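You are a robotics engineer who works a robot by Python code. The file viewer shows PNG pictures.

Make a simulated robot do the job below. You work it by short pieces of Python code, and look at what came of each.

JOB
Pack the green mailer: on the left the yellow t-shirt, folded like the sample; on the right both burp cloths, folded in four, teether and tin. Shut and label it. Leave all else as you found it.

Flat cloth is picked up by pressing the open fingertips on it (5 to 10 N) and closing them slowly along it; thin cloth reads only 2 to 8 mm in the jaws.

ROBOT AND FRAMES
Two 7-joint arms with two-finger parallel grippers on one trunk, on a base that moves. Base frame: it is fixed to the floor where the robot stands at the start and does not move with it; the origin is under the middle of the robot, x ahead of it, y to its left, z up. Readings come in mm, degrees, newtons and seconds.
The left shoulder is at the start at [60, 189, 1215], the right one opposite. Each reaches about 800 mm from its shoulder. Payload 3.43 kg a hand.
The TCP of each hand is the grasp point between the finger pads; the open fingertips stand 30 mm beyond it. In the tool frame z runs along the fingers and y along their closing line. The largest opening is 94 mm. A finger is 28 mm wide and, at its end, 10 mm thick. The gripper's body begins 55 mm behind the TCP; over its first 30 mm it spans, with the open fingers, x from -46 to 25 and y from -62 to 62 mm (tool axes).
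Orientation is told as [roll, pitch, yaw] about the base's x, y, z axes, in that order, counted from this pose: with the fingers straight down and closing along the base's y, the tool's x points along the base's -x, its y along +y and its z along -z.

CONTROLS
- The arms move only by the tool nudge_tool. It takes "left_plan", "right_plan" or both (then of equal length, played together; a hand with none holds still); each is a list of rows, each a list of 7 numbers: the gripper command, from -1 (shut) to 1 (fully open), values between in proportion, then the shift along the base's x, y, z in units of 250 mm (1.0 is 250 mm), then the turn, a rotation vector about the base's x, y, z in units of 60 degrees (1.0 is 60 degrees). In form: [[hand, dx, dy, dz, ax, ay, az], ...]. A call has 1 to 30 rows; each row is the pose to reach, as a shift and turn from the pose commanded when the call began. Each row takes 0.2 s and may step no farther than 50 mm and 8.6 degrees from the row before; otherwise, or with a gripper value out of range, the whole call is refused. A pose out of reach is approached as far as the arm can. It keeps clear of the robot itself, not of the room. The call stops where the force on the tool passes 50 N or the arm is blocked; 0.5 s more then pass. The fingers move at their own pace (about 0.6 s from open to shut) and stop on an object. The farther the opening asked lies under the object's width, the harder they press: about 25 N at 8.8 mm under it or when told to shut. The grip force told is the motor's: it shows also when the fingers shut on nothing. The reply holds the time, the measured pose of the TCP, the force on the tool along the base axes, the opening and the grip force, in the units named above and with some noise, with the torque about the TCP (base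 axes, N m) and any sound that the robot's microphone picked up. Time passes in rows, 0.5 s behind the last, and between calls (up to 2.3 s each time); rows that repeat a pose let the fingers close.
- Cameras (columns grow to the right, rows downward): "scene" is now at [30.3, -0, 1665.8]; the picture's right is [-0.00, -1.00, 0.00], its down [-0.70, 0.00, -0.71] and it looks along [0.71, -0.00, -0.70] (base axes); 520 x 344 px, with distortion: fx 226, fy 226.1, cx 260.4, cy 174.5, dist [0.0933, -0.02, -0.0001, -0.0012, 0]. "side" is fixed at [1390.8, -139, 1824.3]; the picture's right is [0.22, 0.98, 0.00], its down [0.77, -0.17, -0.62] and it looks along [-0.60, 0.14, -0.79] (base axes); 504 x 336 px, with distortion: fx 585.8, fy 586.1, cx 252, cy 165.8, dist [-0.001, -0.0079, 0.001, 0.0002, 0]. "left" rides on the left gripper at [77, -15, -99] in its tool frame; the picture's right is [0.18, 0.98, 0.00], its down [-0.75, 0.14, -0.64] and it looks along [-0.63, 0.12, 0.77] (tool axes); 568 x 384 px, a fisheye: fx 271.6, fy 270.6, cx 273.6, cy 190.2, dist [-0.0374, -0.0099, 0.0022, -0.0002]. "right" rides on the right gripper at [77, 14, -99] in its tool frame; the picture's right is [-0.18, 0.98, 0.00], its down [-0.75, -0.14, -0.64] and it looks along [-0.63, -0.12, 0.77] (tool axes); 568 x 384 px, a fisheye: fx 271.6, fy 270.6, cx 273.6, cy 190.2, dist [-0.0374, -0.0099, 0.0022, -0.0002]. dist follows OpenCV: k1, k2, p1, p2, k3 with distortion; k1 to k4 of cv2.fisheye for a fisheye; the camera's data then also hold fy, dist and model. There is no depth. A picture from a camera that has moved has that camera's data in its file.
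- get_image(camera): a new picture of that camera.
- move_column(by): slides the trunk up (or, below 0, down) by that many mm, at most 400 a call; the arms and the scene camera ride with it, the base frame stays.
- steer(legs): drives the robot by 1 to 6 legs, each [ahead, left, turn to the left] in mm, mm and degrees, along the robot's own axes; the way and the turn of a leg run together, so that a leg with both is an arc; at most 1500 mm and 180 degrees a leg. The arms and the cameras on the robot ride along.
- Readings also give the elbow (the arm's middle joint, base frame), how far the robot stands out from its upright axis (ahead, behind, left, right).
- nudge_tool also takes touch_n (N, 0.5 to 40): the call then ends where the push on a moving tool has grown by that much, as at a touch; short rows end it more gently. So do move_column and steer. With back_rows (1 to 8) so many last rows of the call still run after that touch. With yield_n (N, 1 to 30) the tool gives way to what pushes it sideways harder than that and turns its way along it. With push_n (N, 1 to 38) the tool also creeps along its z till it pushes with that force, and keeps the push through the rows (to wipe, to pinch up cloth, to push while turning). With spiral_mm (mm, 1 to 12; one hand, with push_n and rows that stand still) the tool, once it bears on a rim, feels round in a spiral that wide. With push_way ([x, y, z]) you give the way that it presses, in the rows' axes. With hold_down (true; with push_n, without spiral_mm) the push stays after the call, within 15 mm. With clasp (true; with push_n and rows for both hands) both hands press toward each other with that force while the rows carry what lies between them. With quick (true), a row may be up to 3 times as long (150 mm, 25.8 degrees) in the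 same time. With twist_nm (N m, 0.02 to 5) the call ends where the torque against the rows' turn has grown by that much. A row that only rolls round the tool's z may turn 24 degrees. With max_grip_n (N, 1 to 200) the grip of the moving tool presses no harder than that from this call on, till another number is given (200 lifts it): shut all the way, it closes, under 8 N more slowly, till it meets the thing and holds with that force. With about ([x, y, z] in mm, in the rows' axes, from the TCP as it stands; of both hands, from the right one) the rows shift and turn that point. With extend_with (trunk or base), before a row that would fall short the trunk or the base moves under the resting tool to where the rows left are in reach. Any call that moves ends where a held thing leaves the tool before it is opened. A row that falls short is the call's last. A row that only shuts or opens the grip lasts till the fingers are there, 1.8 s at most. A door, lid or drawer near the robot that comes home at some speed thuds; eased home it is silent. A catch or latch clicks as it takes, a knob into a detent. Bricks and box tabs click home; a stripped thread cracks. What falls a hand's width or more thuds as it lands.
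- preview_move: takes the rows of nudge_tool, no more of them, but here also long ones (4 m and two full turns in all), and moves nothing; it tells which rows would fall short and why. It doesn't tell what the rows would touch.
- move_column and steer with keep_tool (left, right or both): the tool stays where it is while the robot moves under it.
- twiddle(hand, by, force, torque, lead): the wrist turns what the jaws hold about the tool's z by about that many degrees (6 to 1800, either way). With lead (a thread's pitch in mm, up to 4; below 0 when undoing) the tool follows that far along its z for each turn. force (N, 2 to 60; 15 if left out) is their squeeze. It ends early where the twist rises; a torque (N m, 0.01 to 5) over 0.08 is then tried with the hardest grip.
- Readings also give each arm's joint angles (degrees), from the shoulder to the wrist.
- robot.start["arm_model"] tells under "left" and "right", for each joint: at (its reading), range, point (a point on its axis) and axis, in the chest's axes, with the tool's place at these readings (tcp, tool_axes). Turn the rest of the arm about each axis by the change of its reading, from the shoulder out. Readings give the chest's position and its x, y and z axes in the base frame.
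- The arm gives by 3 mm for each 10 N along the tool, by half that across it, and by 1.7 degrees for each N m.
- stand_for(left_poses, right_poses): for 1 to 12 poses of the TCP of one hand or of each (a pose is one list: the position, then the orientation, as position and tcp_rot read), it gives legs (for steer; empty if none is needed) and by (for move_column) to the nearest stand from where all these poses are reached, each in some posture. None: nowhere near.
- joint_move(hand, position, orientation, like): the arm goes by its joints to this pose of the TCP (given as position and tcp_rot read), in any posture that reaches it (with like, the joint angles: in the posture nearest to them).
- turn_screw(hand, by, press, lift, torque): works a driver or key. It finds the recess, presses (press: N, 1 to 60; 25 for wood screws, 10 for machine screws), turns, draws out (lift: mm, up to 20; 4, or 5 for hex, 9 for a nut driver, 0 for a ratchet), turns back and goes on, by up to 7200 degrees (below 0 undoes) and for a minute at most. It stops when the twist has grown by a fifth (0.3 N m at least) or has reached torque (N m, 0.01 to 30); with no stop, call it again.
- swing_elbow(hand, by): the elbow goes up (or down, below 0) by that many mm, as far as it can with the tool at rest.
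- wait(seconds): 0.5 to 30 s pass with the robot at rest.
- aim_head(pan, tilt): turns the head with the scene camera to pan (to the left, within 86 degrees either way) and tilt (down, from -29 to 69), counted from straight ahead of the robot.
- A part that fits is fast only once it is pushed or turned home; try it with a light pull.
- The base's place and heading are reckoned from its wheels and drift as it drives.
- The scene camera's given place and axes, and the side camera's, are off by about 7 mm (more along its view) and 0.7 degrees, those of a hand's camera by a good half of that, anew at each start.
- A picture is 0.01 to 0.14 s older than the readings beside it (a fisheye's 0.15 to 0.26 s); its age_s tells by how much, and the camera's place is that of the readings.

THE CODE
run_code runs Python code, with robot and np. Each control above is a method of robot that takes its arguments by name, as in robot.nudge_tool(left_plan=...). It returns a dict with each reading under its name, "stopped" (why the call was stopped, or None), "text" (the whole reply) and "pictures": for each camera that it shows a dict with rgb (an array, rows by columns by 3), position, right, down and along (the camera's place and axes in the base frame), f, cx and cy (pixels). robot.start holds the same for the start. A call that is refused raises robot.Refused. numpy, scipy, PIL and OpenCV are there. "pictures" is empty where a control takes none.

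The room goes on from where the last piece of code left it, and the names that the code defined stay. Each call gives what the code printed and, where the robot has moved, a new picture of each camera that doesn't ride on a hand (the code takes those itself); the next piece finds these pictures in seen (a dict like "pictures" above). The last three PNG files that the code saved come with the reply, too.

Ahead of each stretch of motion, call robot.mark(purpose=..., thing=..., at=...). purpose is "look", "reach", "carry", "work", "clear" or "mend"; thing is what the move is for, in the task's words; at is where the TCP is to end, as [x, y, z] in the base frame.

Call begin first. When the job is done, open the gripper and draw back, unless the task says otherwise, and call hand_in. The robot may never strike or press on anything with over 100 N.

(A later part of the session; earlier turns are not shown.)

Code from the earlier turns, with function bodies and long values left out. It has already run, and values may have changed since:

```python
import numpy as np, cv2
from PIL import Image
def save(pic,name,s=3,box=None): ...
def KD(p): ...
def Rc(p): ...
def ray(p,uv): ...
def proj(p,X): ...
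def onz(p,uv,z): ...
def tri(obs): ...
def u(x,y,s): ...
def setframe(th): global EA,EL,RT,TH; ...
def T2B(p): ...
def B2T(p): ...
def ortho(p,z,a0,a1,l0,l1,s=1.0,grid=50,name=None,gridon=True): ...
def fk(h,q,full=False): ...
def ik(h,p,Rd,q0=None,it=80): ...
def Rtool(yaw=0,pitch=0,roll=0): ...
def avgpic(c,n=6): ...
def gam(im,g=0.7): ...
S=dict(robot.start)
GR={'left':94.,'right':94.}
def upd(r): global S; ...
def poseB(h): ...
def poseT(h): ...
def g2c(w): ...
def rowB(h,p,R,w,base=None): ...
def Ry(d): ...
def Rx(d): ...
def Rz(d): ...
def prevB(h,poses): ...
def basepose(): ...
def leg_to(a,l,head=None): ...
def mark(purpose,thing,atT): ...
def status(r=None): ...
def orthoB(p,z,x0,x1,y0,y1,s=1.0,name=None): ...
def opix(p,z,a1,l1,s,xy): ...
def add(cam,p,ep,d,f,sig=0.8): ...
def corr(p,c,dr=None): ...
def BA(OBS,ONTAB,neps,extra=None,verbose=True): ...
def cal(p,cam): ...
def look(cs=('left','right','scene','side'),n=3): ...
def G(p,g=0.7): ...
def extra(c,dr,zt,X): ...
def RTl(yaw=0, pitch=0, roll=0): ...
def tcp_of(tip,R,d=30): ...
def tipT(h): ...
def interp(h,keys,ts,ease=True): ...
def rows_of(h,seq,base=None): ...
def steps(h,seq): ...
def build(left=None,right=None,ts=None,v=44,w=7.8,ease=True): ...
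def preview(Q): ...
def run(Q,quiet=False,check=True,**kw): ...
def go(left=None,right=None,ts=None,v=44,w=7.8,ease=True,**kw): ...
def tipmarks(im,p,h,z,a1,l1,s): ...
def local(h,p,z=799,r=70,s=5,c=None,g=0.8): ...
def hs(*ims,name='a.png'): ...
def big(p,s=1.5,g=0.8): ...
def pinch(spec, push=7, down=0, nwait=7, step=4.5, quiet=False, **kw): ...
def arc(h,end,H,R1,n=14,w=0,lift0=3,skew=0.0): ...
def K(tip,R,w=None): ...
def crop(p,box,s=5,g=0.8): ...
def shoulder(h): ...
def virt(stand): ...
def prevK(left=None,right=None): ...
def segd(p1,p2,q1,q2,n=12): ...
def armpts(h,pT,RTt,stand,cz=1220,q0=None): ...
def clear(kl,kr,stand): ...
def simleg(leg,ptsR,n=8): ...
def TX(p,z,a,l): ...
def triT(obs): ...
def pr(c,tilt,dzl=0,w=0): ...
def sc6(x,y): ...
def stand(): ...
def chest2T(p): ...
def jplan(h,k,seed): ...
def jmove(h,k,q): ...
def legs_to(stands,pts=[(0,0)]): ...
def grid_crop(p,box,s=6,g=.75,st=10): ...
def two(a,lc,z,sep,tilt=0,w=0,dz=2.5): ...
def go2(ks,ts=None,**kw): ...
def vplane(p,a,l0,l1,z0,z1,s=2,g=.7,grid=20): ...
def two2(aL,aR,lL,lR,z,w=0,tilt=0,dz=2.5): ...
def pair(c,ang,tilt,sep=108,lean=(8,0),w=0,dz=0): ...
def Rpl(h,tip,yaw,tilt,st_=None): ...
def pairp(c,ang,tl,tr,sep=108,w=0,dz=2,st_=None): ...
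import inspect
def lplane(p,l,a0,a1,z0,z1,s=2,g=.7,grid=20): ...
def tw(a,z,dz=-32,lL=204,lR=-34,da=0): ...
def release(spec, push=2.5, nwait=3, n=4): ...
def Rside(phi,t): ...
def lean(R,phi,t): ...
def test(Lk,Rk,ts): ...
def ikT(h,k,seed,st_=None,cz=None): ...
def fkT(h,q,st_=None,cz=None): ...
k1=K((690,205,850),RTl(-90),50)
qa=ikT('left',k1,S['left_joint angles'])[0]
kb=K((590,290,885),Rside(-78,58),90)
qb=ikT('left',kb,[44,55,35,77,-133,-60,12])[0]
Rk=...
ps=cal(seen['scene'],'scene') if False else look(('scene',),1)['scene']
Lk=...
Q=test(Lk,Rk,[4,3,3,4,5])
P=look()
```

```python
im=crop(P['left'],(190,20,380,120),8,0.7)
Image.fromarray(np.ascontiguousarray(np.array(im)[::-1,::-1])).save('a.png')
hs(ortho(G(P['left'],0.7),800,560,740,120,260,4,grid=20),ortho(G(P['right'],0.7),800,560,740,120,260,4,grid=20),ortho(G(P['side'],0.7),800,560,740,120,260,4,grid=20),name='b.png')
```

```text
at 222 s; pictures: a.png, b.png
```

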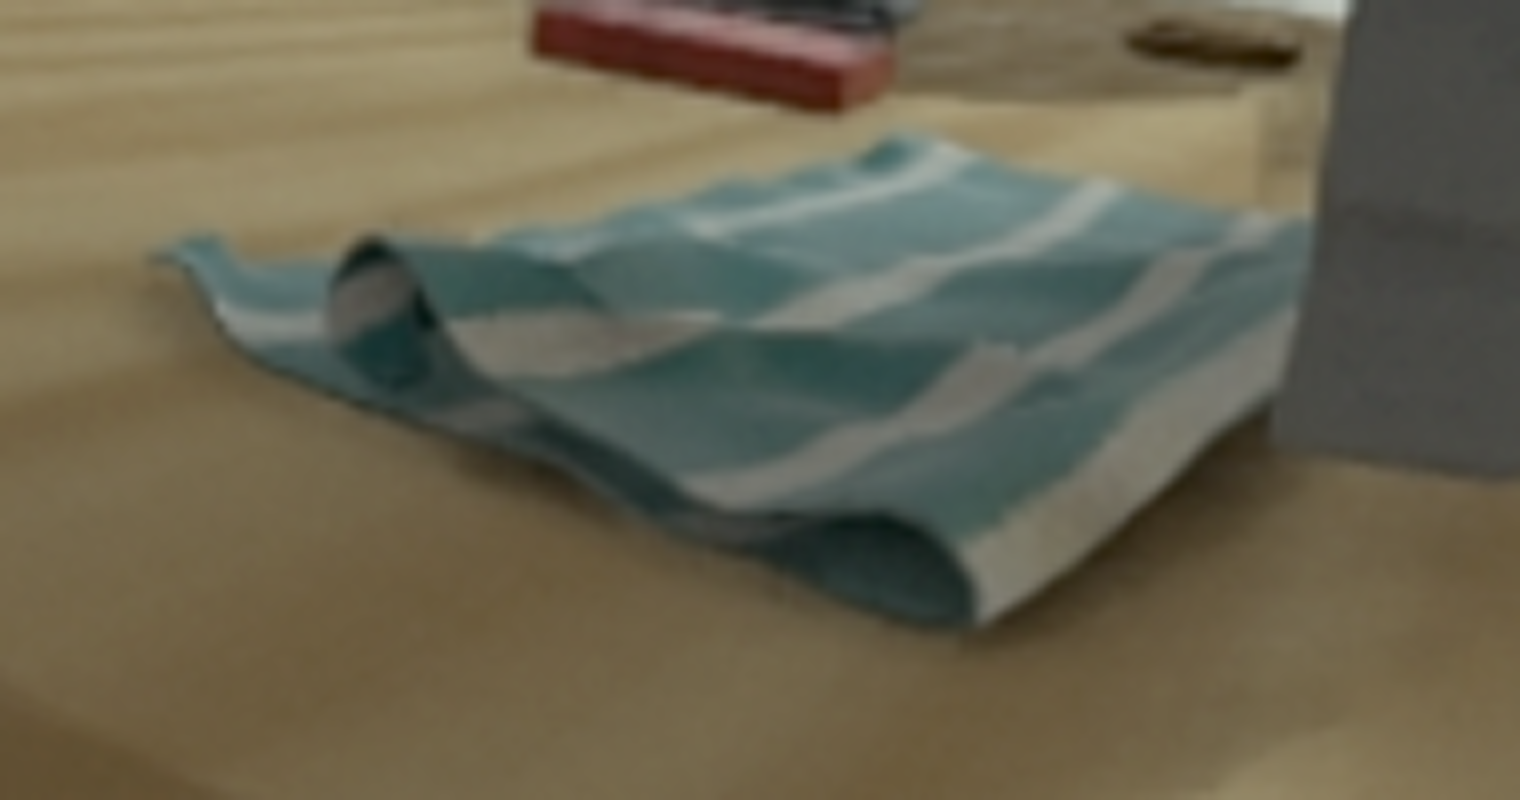

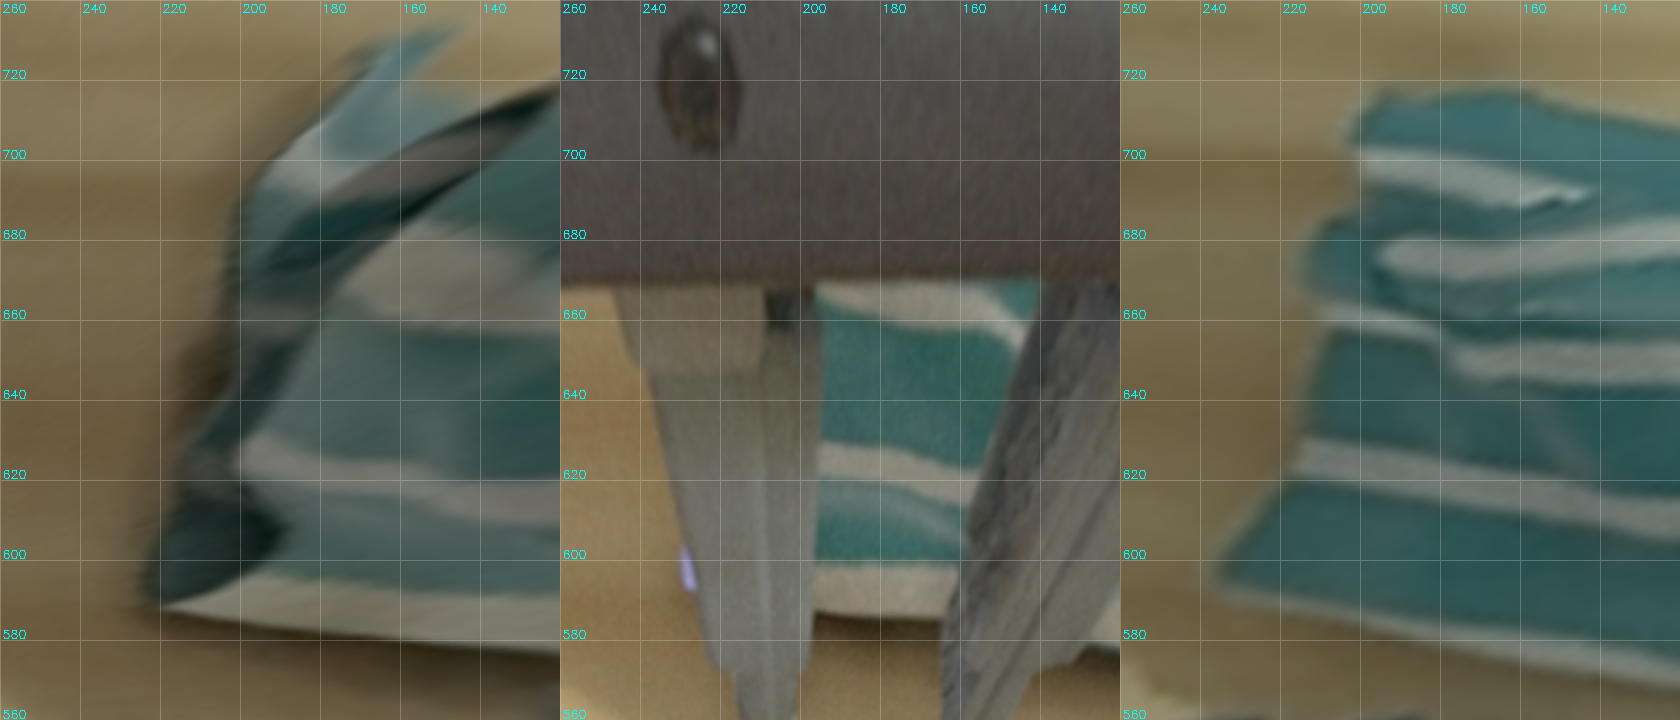

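```python
mark('reach','teal burp cloth',(598,189,830))
r=go(right=[K((598,189,818),RTl(-8),34)],ts=[4],quiet=True)
GR['right']=34
r=pinch({'right':((0,0,0),None)},push=8,nwait=8,step=3.8)
P=look(('left','right','side'))
im=crop(P['left'],(190,20,380,120),6,0.7)
Image.fromarray(np.ascontiguousarray(np.array(im)[::-1,::-1])).save('a.png')
Image.fromarray(cv2.resize(G(P['right'],0.7)['rgb'][60:280,120:420],None,fx=3,fy=3,interpolation=cv2.INTER_CUBIC)).save('b.png')
print(tipT('right'))
```

```text
rows 18
  | right joints allow a turn about the tool's z of: [100.0, -240.0]
  | stops so far: 1
left T [583.8 317.6 902.8] rpy [  0.3 -59.9 -77.9] z-axis [ 0.19 -0.84 -0.5 ] F [-0.2 -1.   1.2] w 88.7 gf 0.0 q [  45   80   -4   92 -136  -68    9]
right T [599.6 190.5 831.2] rpy [ 0.3  0.1 -8.5] z-axis [-0.    0.01 -1.  ] F [ 0.2 -0.1  8.3] w 1.6 gf 24.6 q [-51  73   8  73   0  25  69]
base [283.1 -40.7] 10.1 chest z 1230.9 t 228.4
[599.57267033 190.63124508 801.20045692]
at 228 s; pictures: scene, side, a.png, b.png
```

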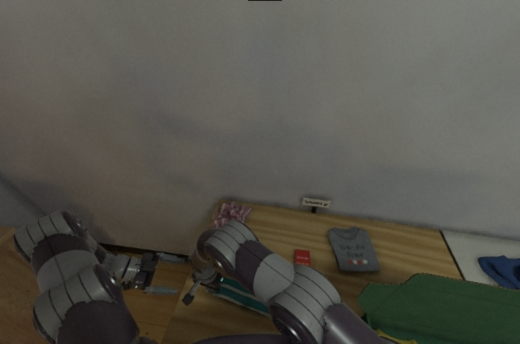

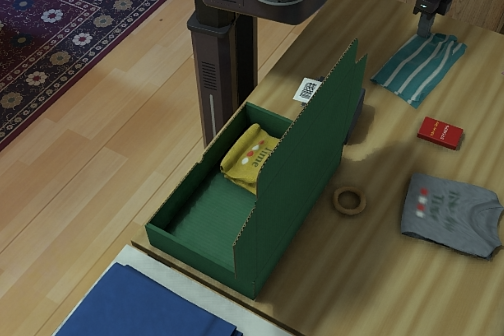

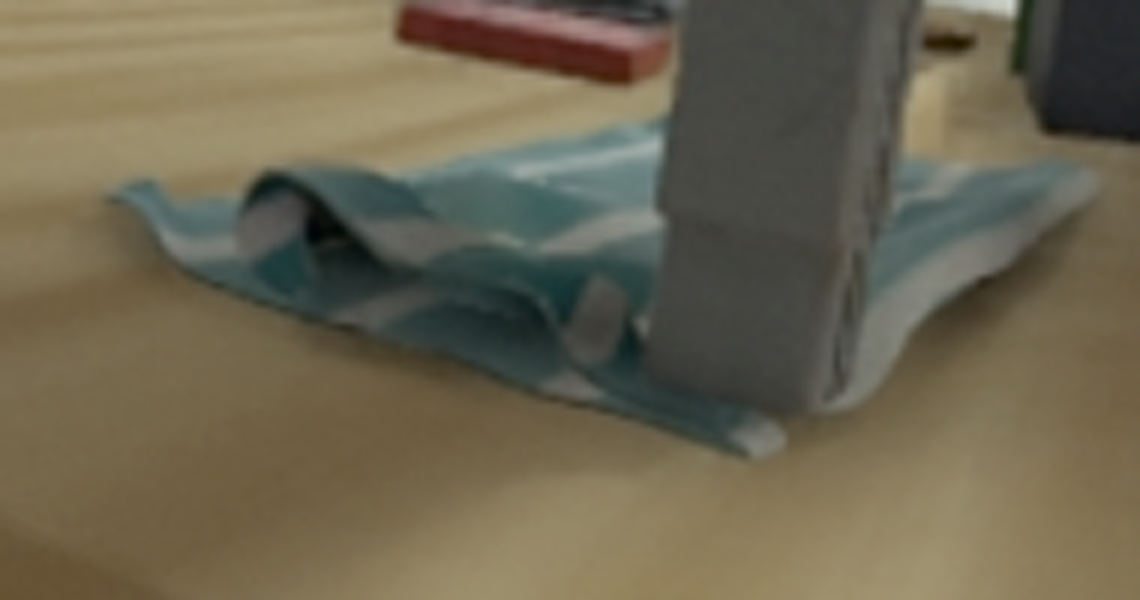

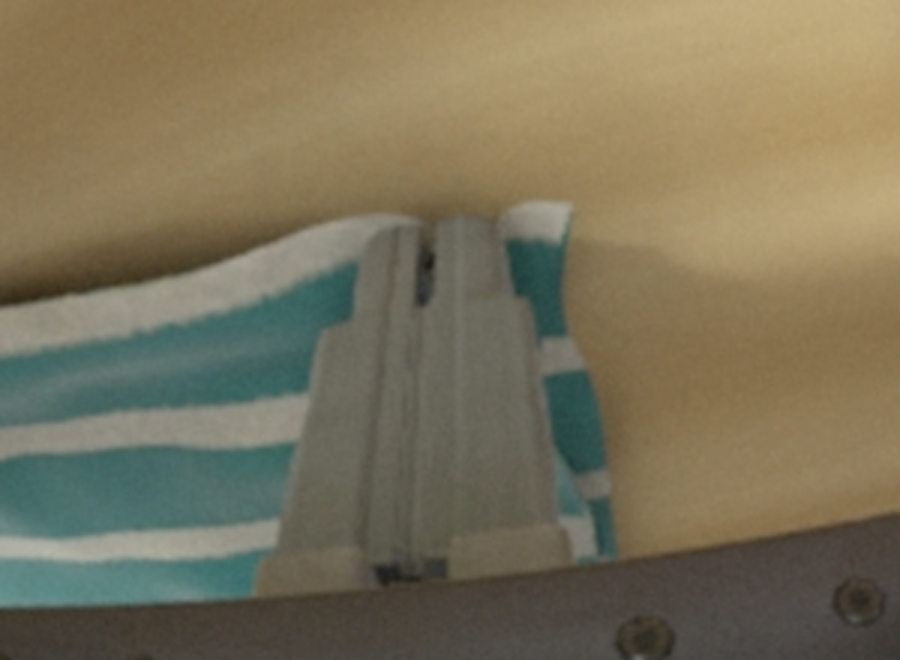

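```python
mark('work','teal burp cloth',(650,203,1005))
r=go(right=[K((603,191,840),RTl(2),0),K((622,196,910),RTl(45),0),K((650,203,975),RTl(90),0)],ts=[3,5,6])
P=look()
def up(p,box,s=4,g=0.7): return np.ascontiguousarray(np.array(crop(p,box,s,g))[::-1,::-1])
Image.fromarray(up(P['left'],(150,10,450,250),4)).save('a.png')
hs(crop(P['side'],(370,0,480,115),7,0.7),crop(P['scene'],(150,220,300,330),7,0.6),name='b.png')
Image.fromarray(crop(P['right'],(140,10,420,260),3.5,0.7)).save('c.png')
```

```text
rows 18
  | right joints allow a turn about the tool's z of: [200.0, -140.0]
  | stops so far: 1
left T [583.9 317.7 902.8] rpy [  0.3 -59.9 -77.9] z-axis [ 0.19 -0.84 -0.5 ] F [-0.  -1.1  1.2] w 88.7 gf 0.1 q [  45   80   -4   92 -136  -68    9]
right T [ 648.7  201.6 1001.9] rpy [-0.   0.1 90.3] z-axis [ 0. -0. -1.] F [-0.1  0.1 -0.1] w 1.6 gf 25.0 q [-47  55   3  78   0  44 -34]
base [283.  -40.7] 10.2 chest z 1230.9 t 232.4
at 234 s; pictures: scene, side, a.png, b.png, c.png
```

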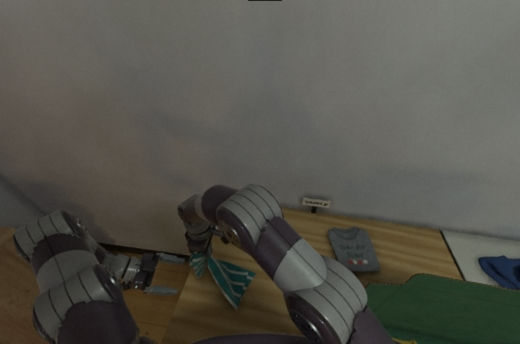

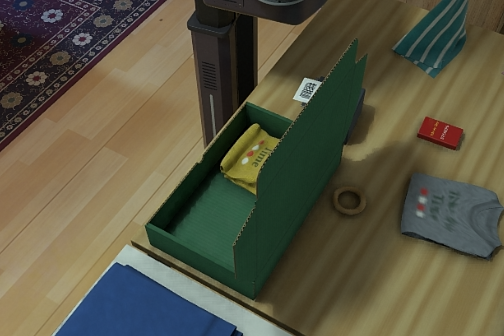

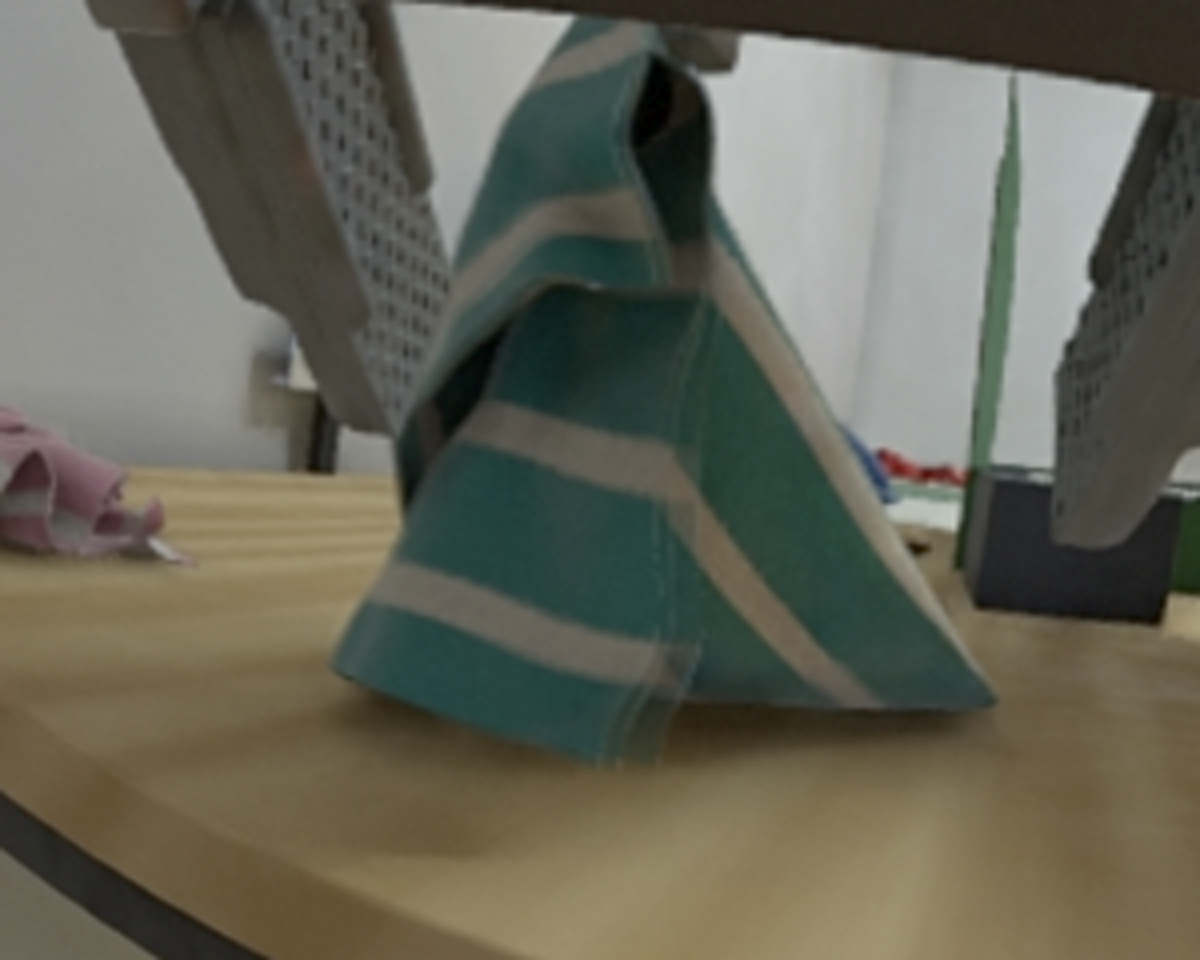

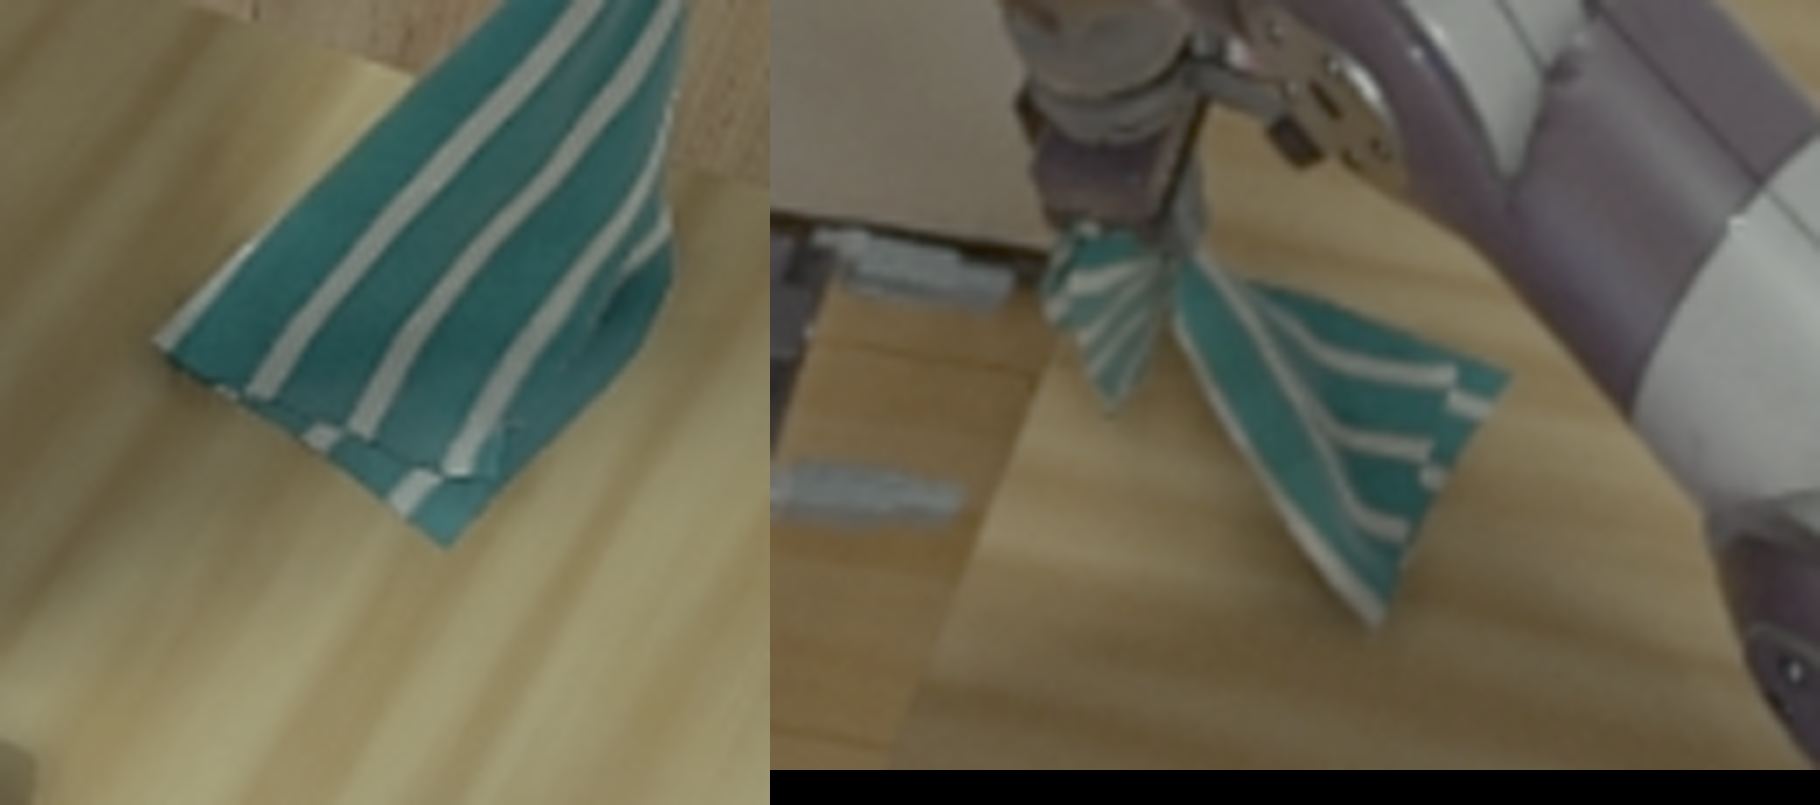

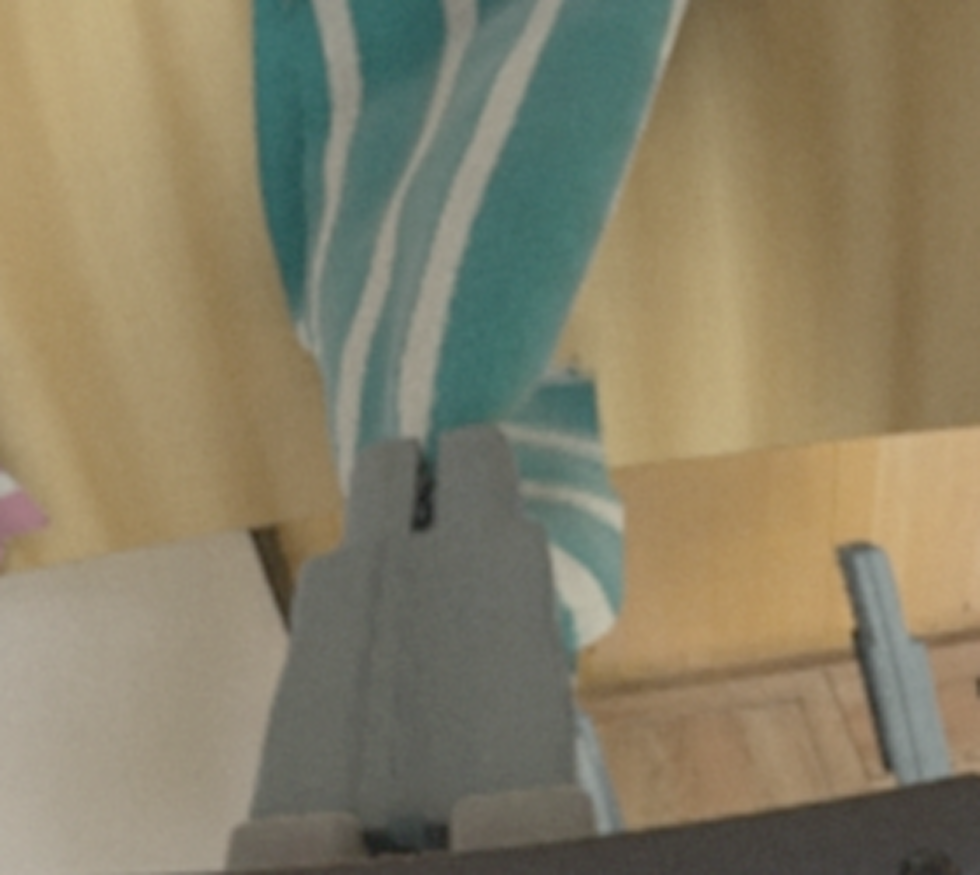

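```python
P=look(n=5)
Image.fromarray(np.array(grid_crop(G(P['left'],0.7),(230,40,390,250),5))).save('a.png') if False else None
def gc(p,box,s=5,g=0.7,step=10):
    x0,y0,x1,y1=box; im=gam(p['rgb'],g)
    M=np.array([[s,0,-(x0)*s],[0,s,-(y0)*s]],np.float32)
    o=cv2.warpAffine(im,M,(int((x1-x0)*s),int((y1-y0)*s)),flags=cv2.INTER_CUBIC); ov=o.copy()
    for x in range(int(np.ceil(x0/step)*step),x1,step): cv2.line(ov,(int((x-x0)*s),0),(int((x-x0)*s),o.shape[0]),(255,255,255),1)
    for y in range(int(np.ceil(y0/step)*step),y1,step): cv2.line(ov,(0,int((y-y0)*s)),(o.shape[1],int((y-y0)*s)),(255,255,255),1)
    o=cv2.addWeighted(o,.85,ov,.15,0)
    for x in range(int(np.ceil(x0/step)*step),x1,step): cv2.putText(o,str(x),(int((x-x0)*s)+2,12),0,0.4,(255,255,0),1)
    for y in range(int(np.ceil(y0/step)*step),y1,step): cv2.putText(o,str(y),(2,int((y-y0)*s)-2),0,0.4,(255,255,0),1)
    return o
hs(gc(P['left'],(240,40,390,255),4.5),gc(P['right'],(240,90,340,215),7),name='a.png')
hs(gc(P['scene'],(175,235,260,315),11,0.6),gc(P['side'],(420,0,480,70),11),name='b.png')
```

```text
at 234 s; pictures: a.png, b.png
```

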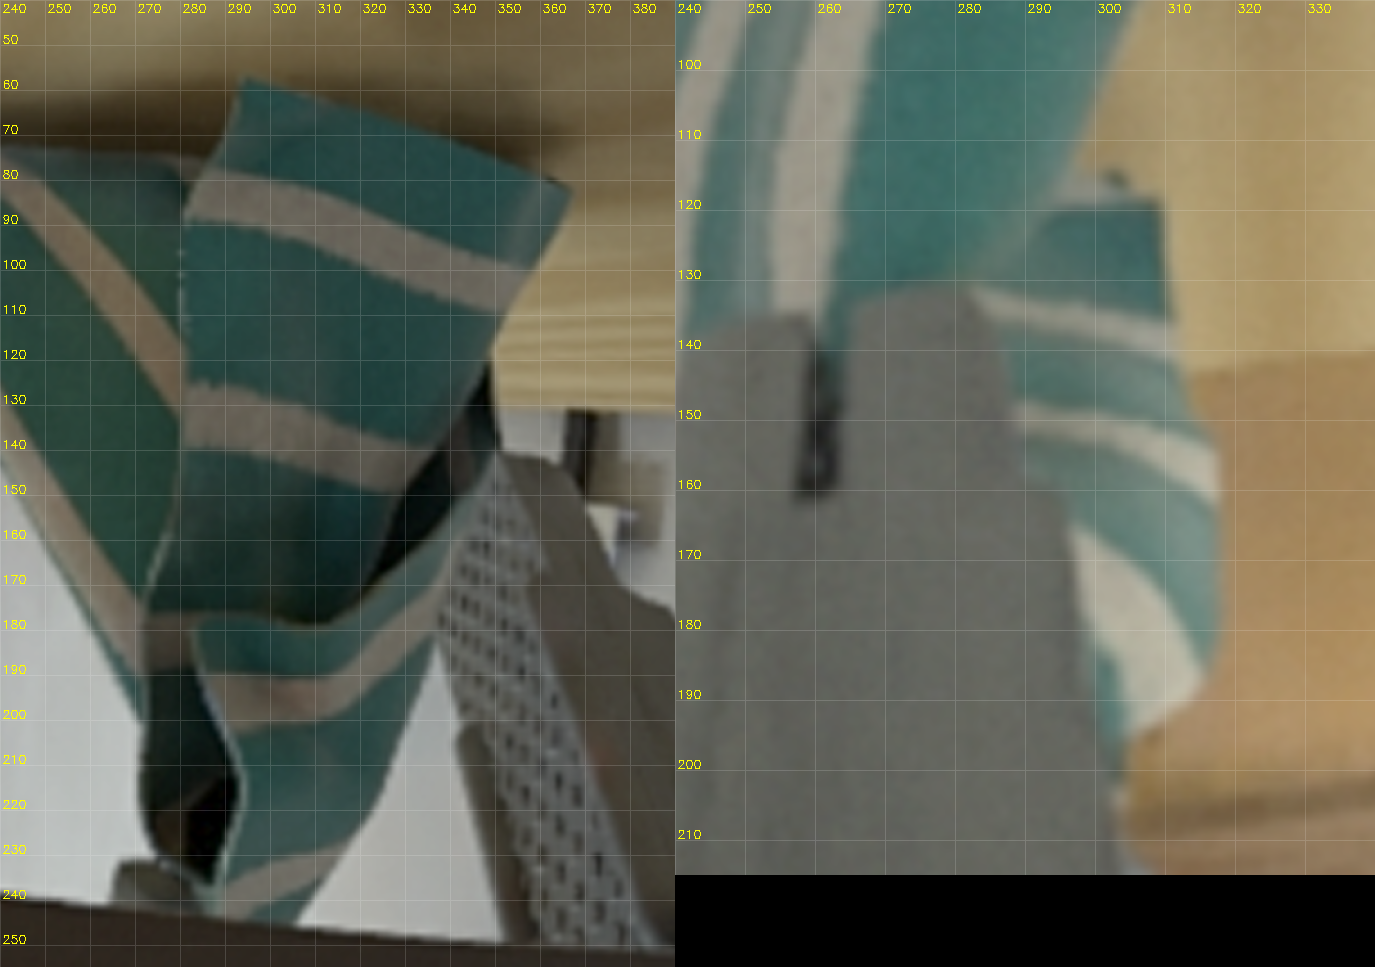

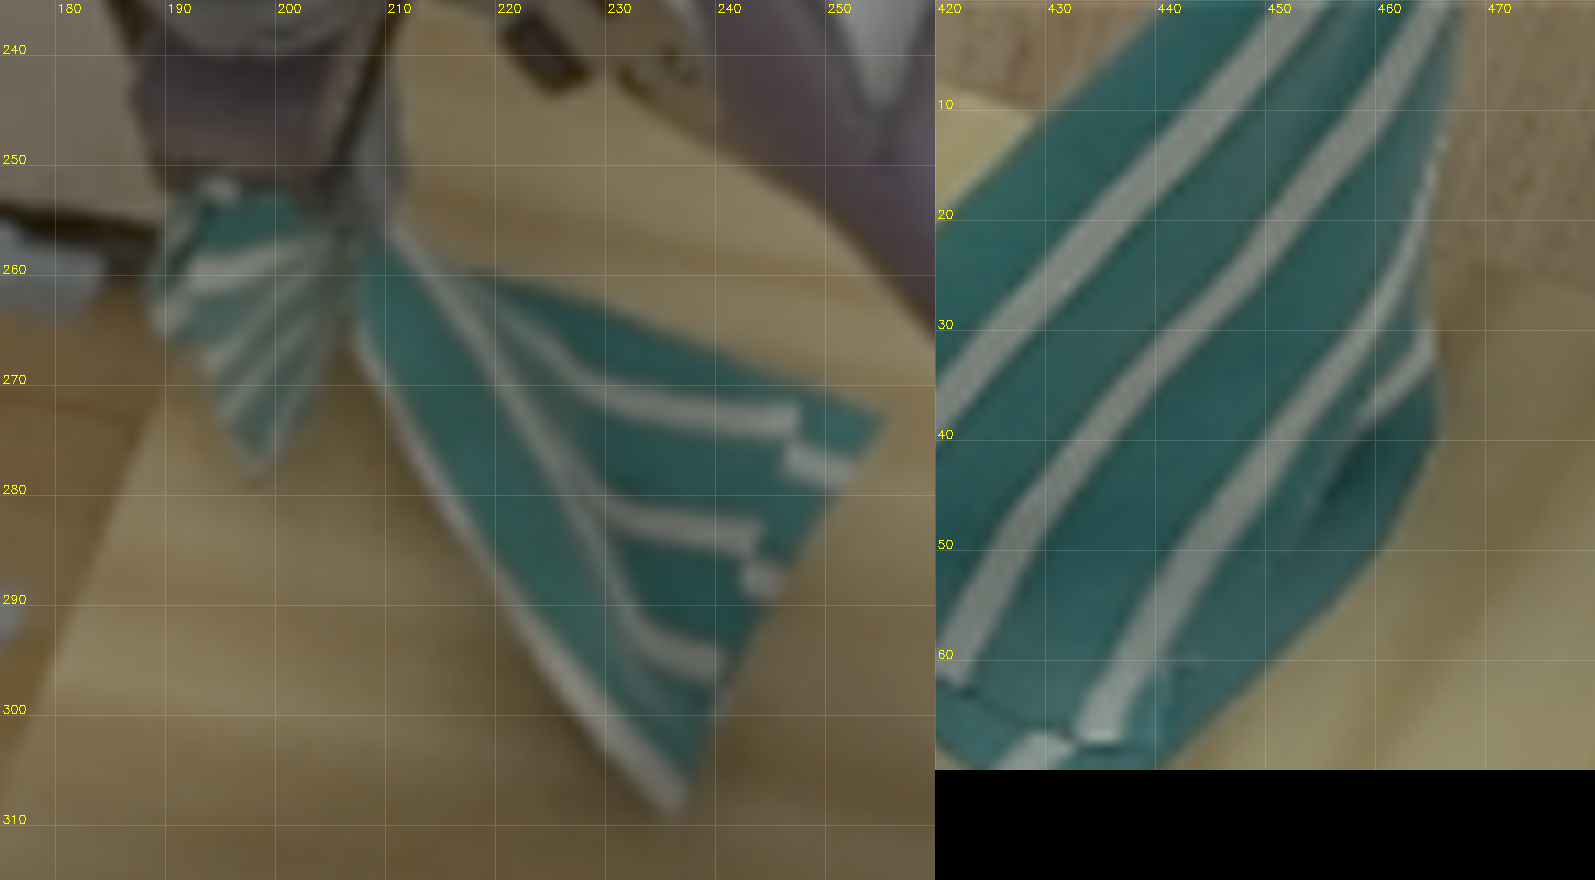

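```python
pl,pr,ps,pd=P['left'],P['right'],P['scene'],P['side']
for n,o in [('bot corner',[(pl,(294,57)),(pr,(303,114.5)),(ps,(198.5,279))]),('s7',[(pl,(284,83)),(pr,(309,118))]),('s6',[(pl,(280,132)),(pr,(311,139))]),('s5',[(pl,(272,182)),(pr,(317,158))]),('s4',[(pl,(275,225)),(pr,(312,191))]),
 ('top corner',[(pl,(283,179)),(ps,(189,265))]),('bot far',[(pl,(366,82)),(pd,(466,38))]),('right end fold',[(ps,(236,309)),(pd,(392,49))]),('right end free',[(ps,(255.5,273)),(pd,(433.5,78))])]:
    print(n,triT(o))
```

```text
bot corner (array([616.7, 248.1, 816.9]), array([3.9, 3.8, 0.1]))
s7 (array([612.6, 243.8, 838.3]), array([3., 3.]))
s6 (array([614.9, 247.4, 876.5]), array([3.6, 3.6]))
s5 (array([614.9, 244.3, 914.5]), array([2.7, 2.7]))
s4 (array([622.6, 247.9, 948.4]), array([3.9, 3.9]))
top corner (array([617.6, 264.3, 910.7]), array([5.1, 5.1]))
bot far (array([703.9, 216.4, 807.8]), array([1.5, 1.5]))
right end fold (array([551.4,  90.5, 797.7]), array([0.4, 0.4]))
right end free (array([681.9,  47.2, 792.5]), array([0.3, 0.3]))
at 234 s; pictures: none, as the robot has not moved
```

```python
Rg=Rside(-48,66); tipG=np.array([637,232,829.]); zz=Rg[:,2]
Lk=[K(tipG-zz*62+[0,6,4],Rside(-54,64),68),K(tipG,Rg,56)]
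Q=build(Lk,None,[4,4]); print(preview(Q))
kr=(poseT('right')[0],poseT('right')[1],0)
print([clear(k,kr,stand()) for k in Lk],[ikT('left',k,S['left_joint angles']) for k in Lk])
cam=lambda k:(k[0]+k[1]@np.array([77,-15,-99])).round(0)
print([cam(k) for k in Lk])
for tf in (10,25,35):
    L2=[K((628,258,905),Rside(-62,52),0),K((612,245,1010),lean(RTl(-85),-50,30+tf*0.3),0),K((600,205,1088),RTl(-90,-tf,-8),0)]
    R2=[K((640,185,1000),RTl(90),0),K((620,142,1055),RTl(90,-tf/2),0),K((600,100,1090),RTl(90,-tf,3),0)]
    Q2=build(Lk+L2,[kr,kr]+R2,[4,4,4,4,4]); print(tf,len(Q2['left']),preview(Q2)[:230]); print([clear(a,b,stand())[:3] for a,b in zip(L2,R2)])
    q=S['left_joint angles']
    for k in Q2['left'][::2]+[Q2['left'][-1]]:
        q=ikT('left',k,q)[0]
    print(q)
```

```text
every row is in reach
[(0, 0, 267, (np.int64(0), np.int64(3))), (0, 0, 240, (np.int64(2), np.int64(4)))] [(array([  50,   83,    1,   99, -113,  -63,   -3]), np.float64(0.0)), (array([ 42,  88,   5,  98, -95, -65, -11]), np.float64(0.1))]
[array([499., 392., 846.]), array([526., 333., 811.])]
10 22 every row is in reach
[(0, 0, 218), (0, 0, 171), (0, 0, 128)]
[   8   18  -12  144 -154  -24   49]
25 22 every row is in reach
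[(0, 0, 218), (0, 0, 175), (0, 0, 126)]
[ 12   2  11 145 -93 -16 -14]
35 23 every row is in reach
[(0, 0, 218), (0, 0, 178), (0, 0, 124)]
[ 16  -7  26 144 -58 -24 -52]
at 234 s; pictures: scene, side
```

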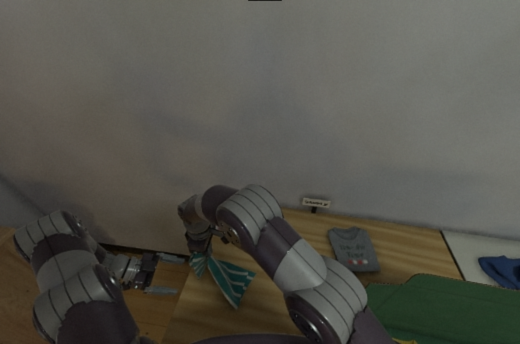

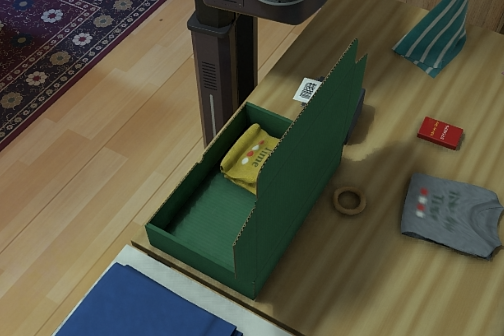

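```python
Rg=Rside(-48,63); zz=Rg[:,2]
mark('reach','teal burp cloth',tipG-30*zz)
r=go(left=[K(tipG-zz*62+[0,6,0],Rside(-54,62),68),K(tipG,Rg,56)],ts=[4,4])
P=look(n=3)
Image.fromarray(up(P['left'],(130,10,430,260),3.5)).save('a.png')
hs(gc(P['scene'],(160,235,260,315),9,0.6),gc(P['right'],(230,80,400,230),5),name='b.png')
```

```text
rows 9
  | left joints allow a turn about the tool's z of: [160.0, -180.0]
  | stops so far: 1
left T [619.4 251.9 842.7] rpy [ -0.6 -62.9 -47.6] z-axis [ 0.59 -0.66 -0.46] F [-0.1 -1.8  1.4] w 55.6 gf 0.1 q [ 41  84   7 100 -93 -62 -12]
right T [ 648.7  201.7 1001.7] rpy [ 0.   0.1 90.2] z-axis [ 0. -0. -1.] F [0.  0.1 0. ] w 1.6 gf 24.9 q [-47  55   3  78   0  44 -33]
base [283.  -40.7] 10.2 chest z 1231.0 t 236.1
at 236 s; pictures: scene, side, a.png, b.png
```

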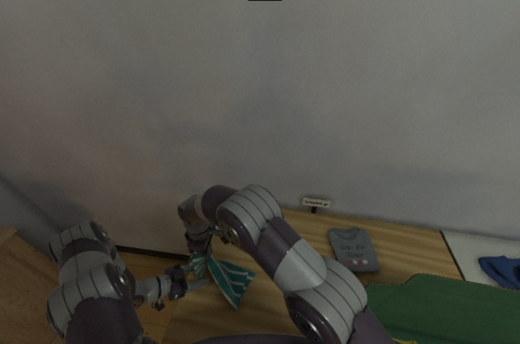

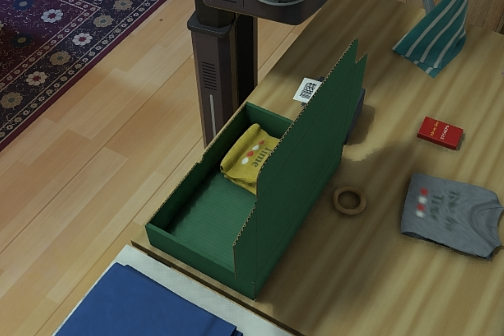

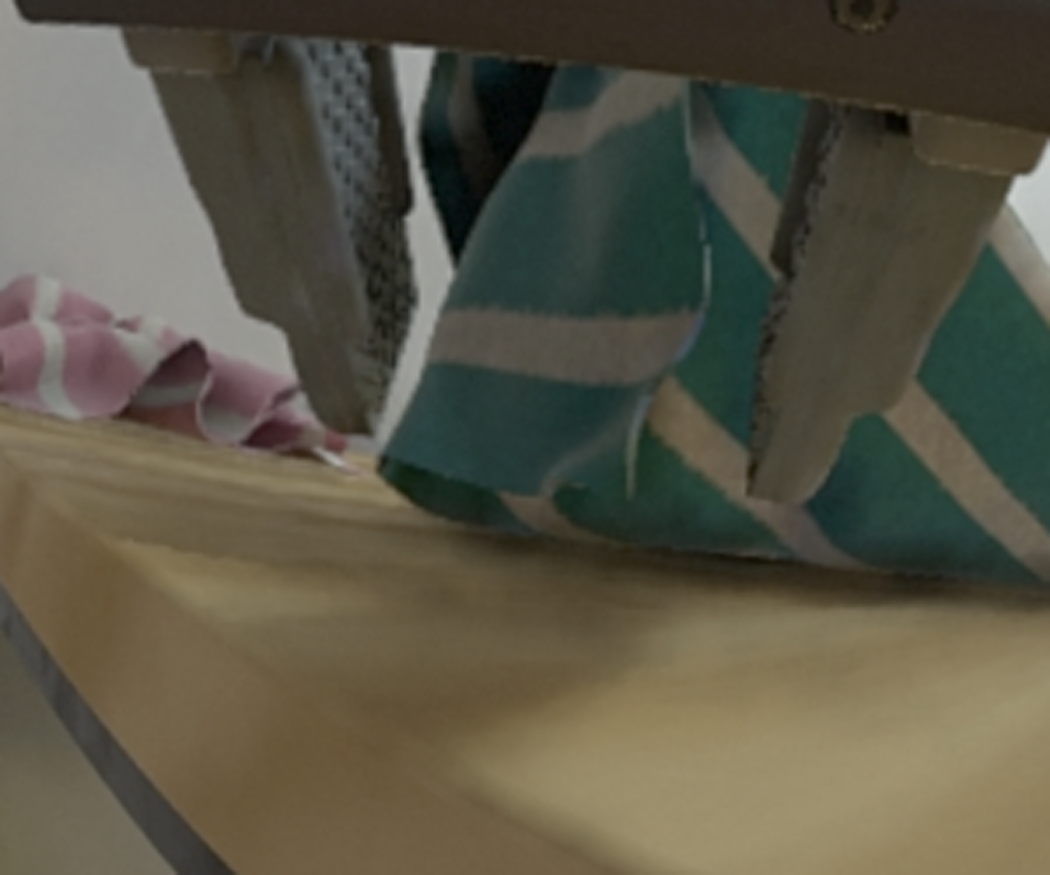

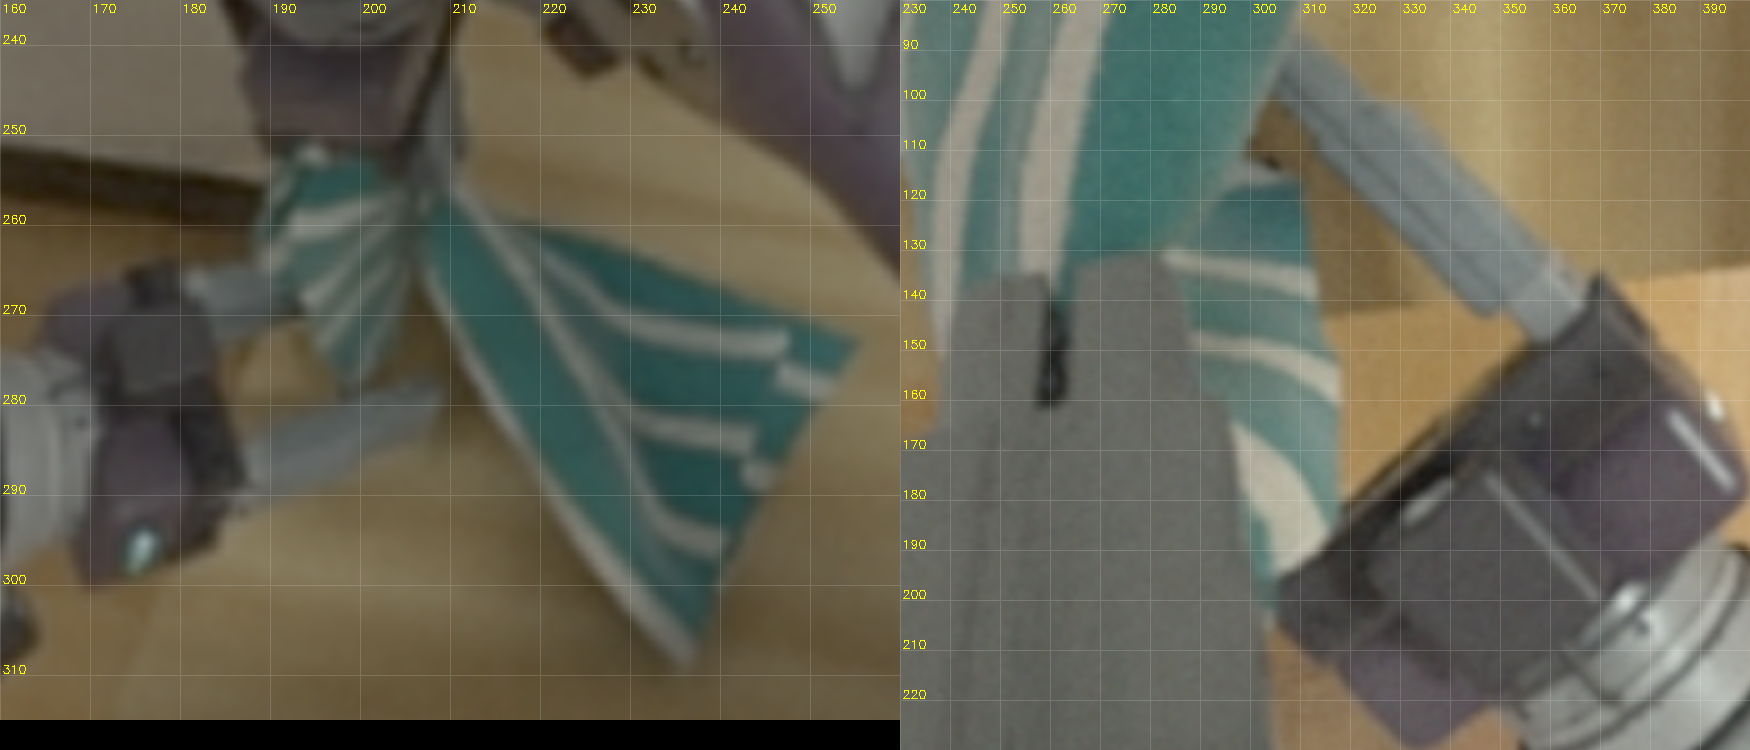

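```python
mark('work','teal burp cloth',tipG-30*zz)
p,R=poseT('left')
r=run({'left':[(p,R,36),(p,R,16),(p,R,0),(p,R,0)]},check=False)
L2=[K((632,262,905),Rside(-50,56),0),K((640,255,1010),lean(RTl(-80),-18,50),0),K((650,232,1075),lean(RTl(-88),10,42),0),K((640,215,1092),lean(RTl(-90,0,-5),10,14),0)]
R2=[K((645,190,995),RTl(90),0),K((640,155,1050),RTl(90),0),K((650,128,1085),RTl(90,-5,2),0),K((640,110,1092),RTl(90,-8,5),0)]
Q=build(L2,R2,[4,4,4,4]); print(len(Q['left']),preview(Q)[:230]); print([clear(a,b,stand())[:3] for a,b in zip(L2,R2)])
q=S['left_joint angles']
for k in Q['left']:
    q=ikT('left',k,q)[0]; print(q,end=' ')
P=look(('left',)); Image.fromarray(up(P['left'],(160,40,400,260),3.5)).save('a.png')
```

```text
rows 4
  | left joints allow a turn about the tool's z of: [160.0, -180.0]
  | stops so far: 1
left T [618.8 252.1 842.5] rpy [ -0.6 -63.1 -47.6] z-axis [ 0.59 -0.67 -0.45] F [ 0.  -1.9  1.3] w 6.6 gf 3.5 q [ 41  84   7 100 -94 -62 -12]
right T [ 648.7  201.6 1001.7] rpy [ 0.   0.1 90.2] z-axis [ 0. -0. -1.] F [-0.1  0.1 -0.1] w 1.6 gf 24.5 q [-47  55   3  78   0  44 -33]
base [283.  -40.7] 10.2 chest z 1230.9 t 242.2
23 left hand would fall short: row 21 (row 21: joint 4 at its end (1 is at the shoulder); short by 4.0 mm and 6.0 degrees; no clear posture reaches the last pose from here; it does with the base 100.0 mm ahead and 0.0 to the left; wi
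[(0, 0, 220), (0, 0, 176), (0, 0, 123), (0, 0, 121)]
[ 41  83   7 101 -94 -61 -11] [ 42  78   6 104 -96 -59  -8] [ 42  72   5 108 -98 -57  -6] [ 42  67   5 112 -99 -55  -5] [ 41  63   5 115 -98 -54  -7] [ 41  59   6 118 -94 -53 -14] [ 40  55   8 122 -89 -52 -23] [ 40  51  10 125 -83 -52 -34] [ 39  47  12 129 -76 -53 -46] [ 38  43  14 132 -69 -54 -57] [ 36  39  16 135 -62 -55 -66] [ 34  35  17 138 -55 -55 -72] [ 29  29  18 142 -47 -54 -78] [ 23  23  18 145 -35 -51 -83] [ 15  15  22 145 -23 -46 -88] [  8  10  22 145 -12 -40 -93] [  4   8  20 145  -6 -35 -97] [  3   7  17 144  -5 -26 -96] [  3   7  12 142 -11 -14 -91] [  3  14  -2 145 -52  -5 -50] [   4   19  -11  145 -148   -9   45] [   4   21  -13  141 -160  -17   57] [   4   21  -12  140 -162  -20   59]
at 242 s; pictures: scene, side, a.png
```

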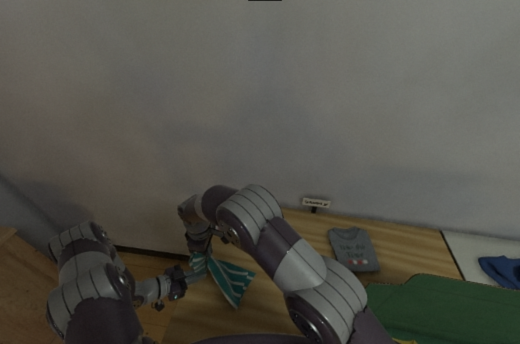

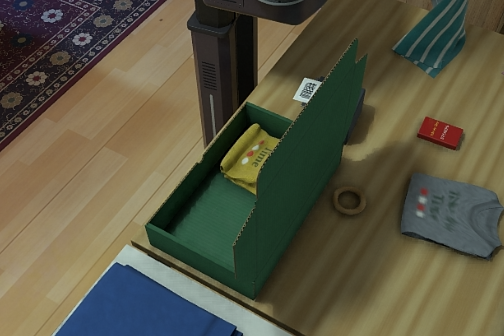

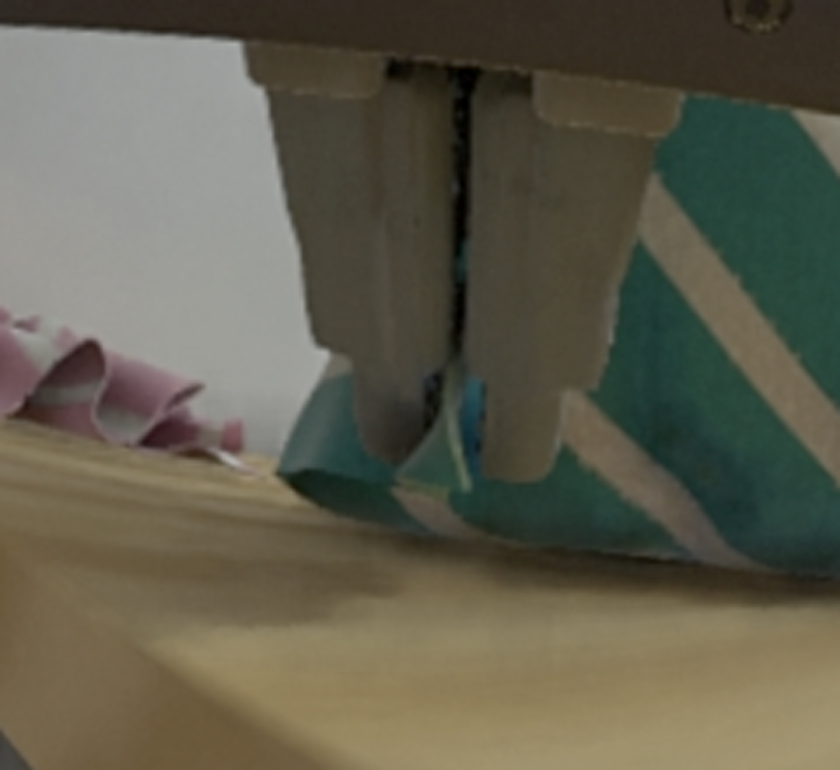

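```python
r=upd(robot.wait(seconds=0.5)); status(r)
P=look(('left',)); Image.fromarray(up(P['left'],(220,90,330,230),6)).save('a.png')
```

```text
| stops so far: 1
left T [618.8 252.1 842.5] rpy [ -0.6 -63.1 -47.6] z-axis [ 0.59 -0.67 -0.45] F [-0.1 -2.   1.2] w 6.6 gf 3.1 q [ 41  84   7 100 -94 -62 -12]
right T [ 648.7  201.6 1001.7] rpy [ 0.   0.1 90.2] z-axis [ 0. -0. -1.] F [-0.1  0.1  0. ] w 1.6 gf 24.9 q [-47  55   3  78   0  44 -33]
base [283.  -40.7] 10.2 chest z 1230.9 t 242.7
at 243 s; pictures: scene, side, a.png
```

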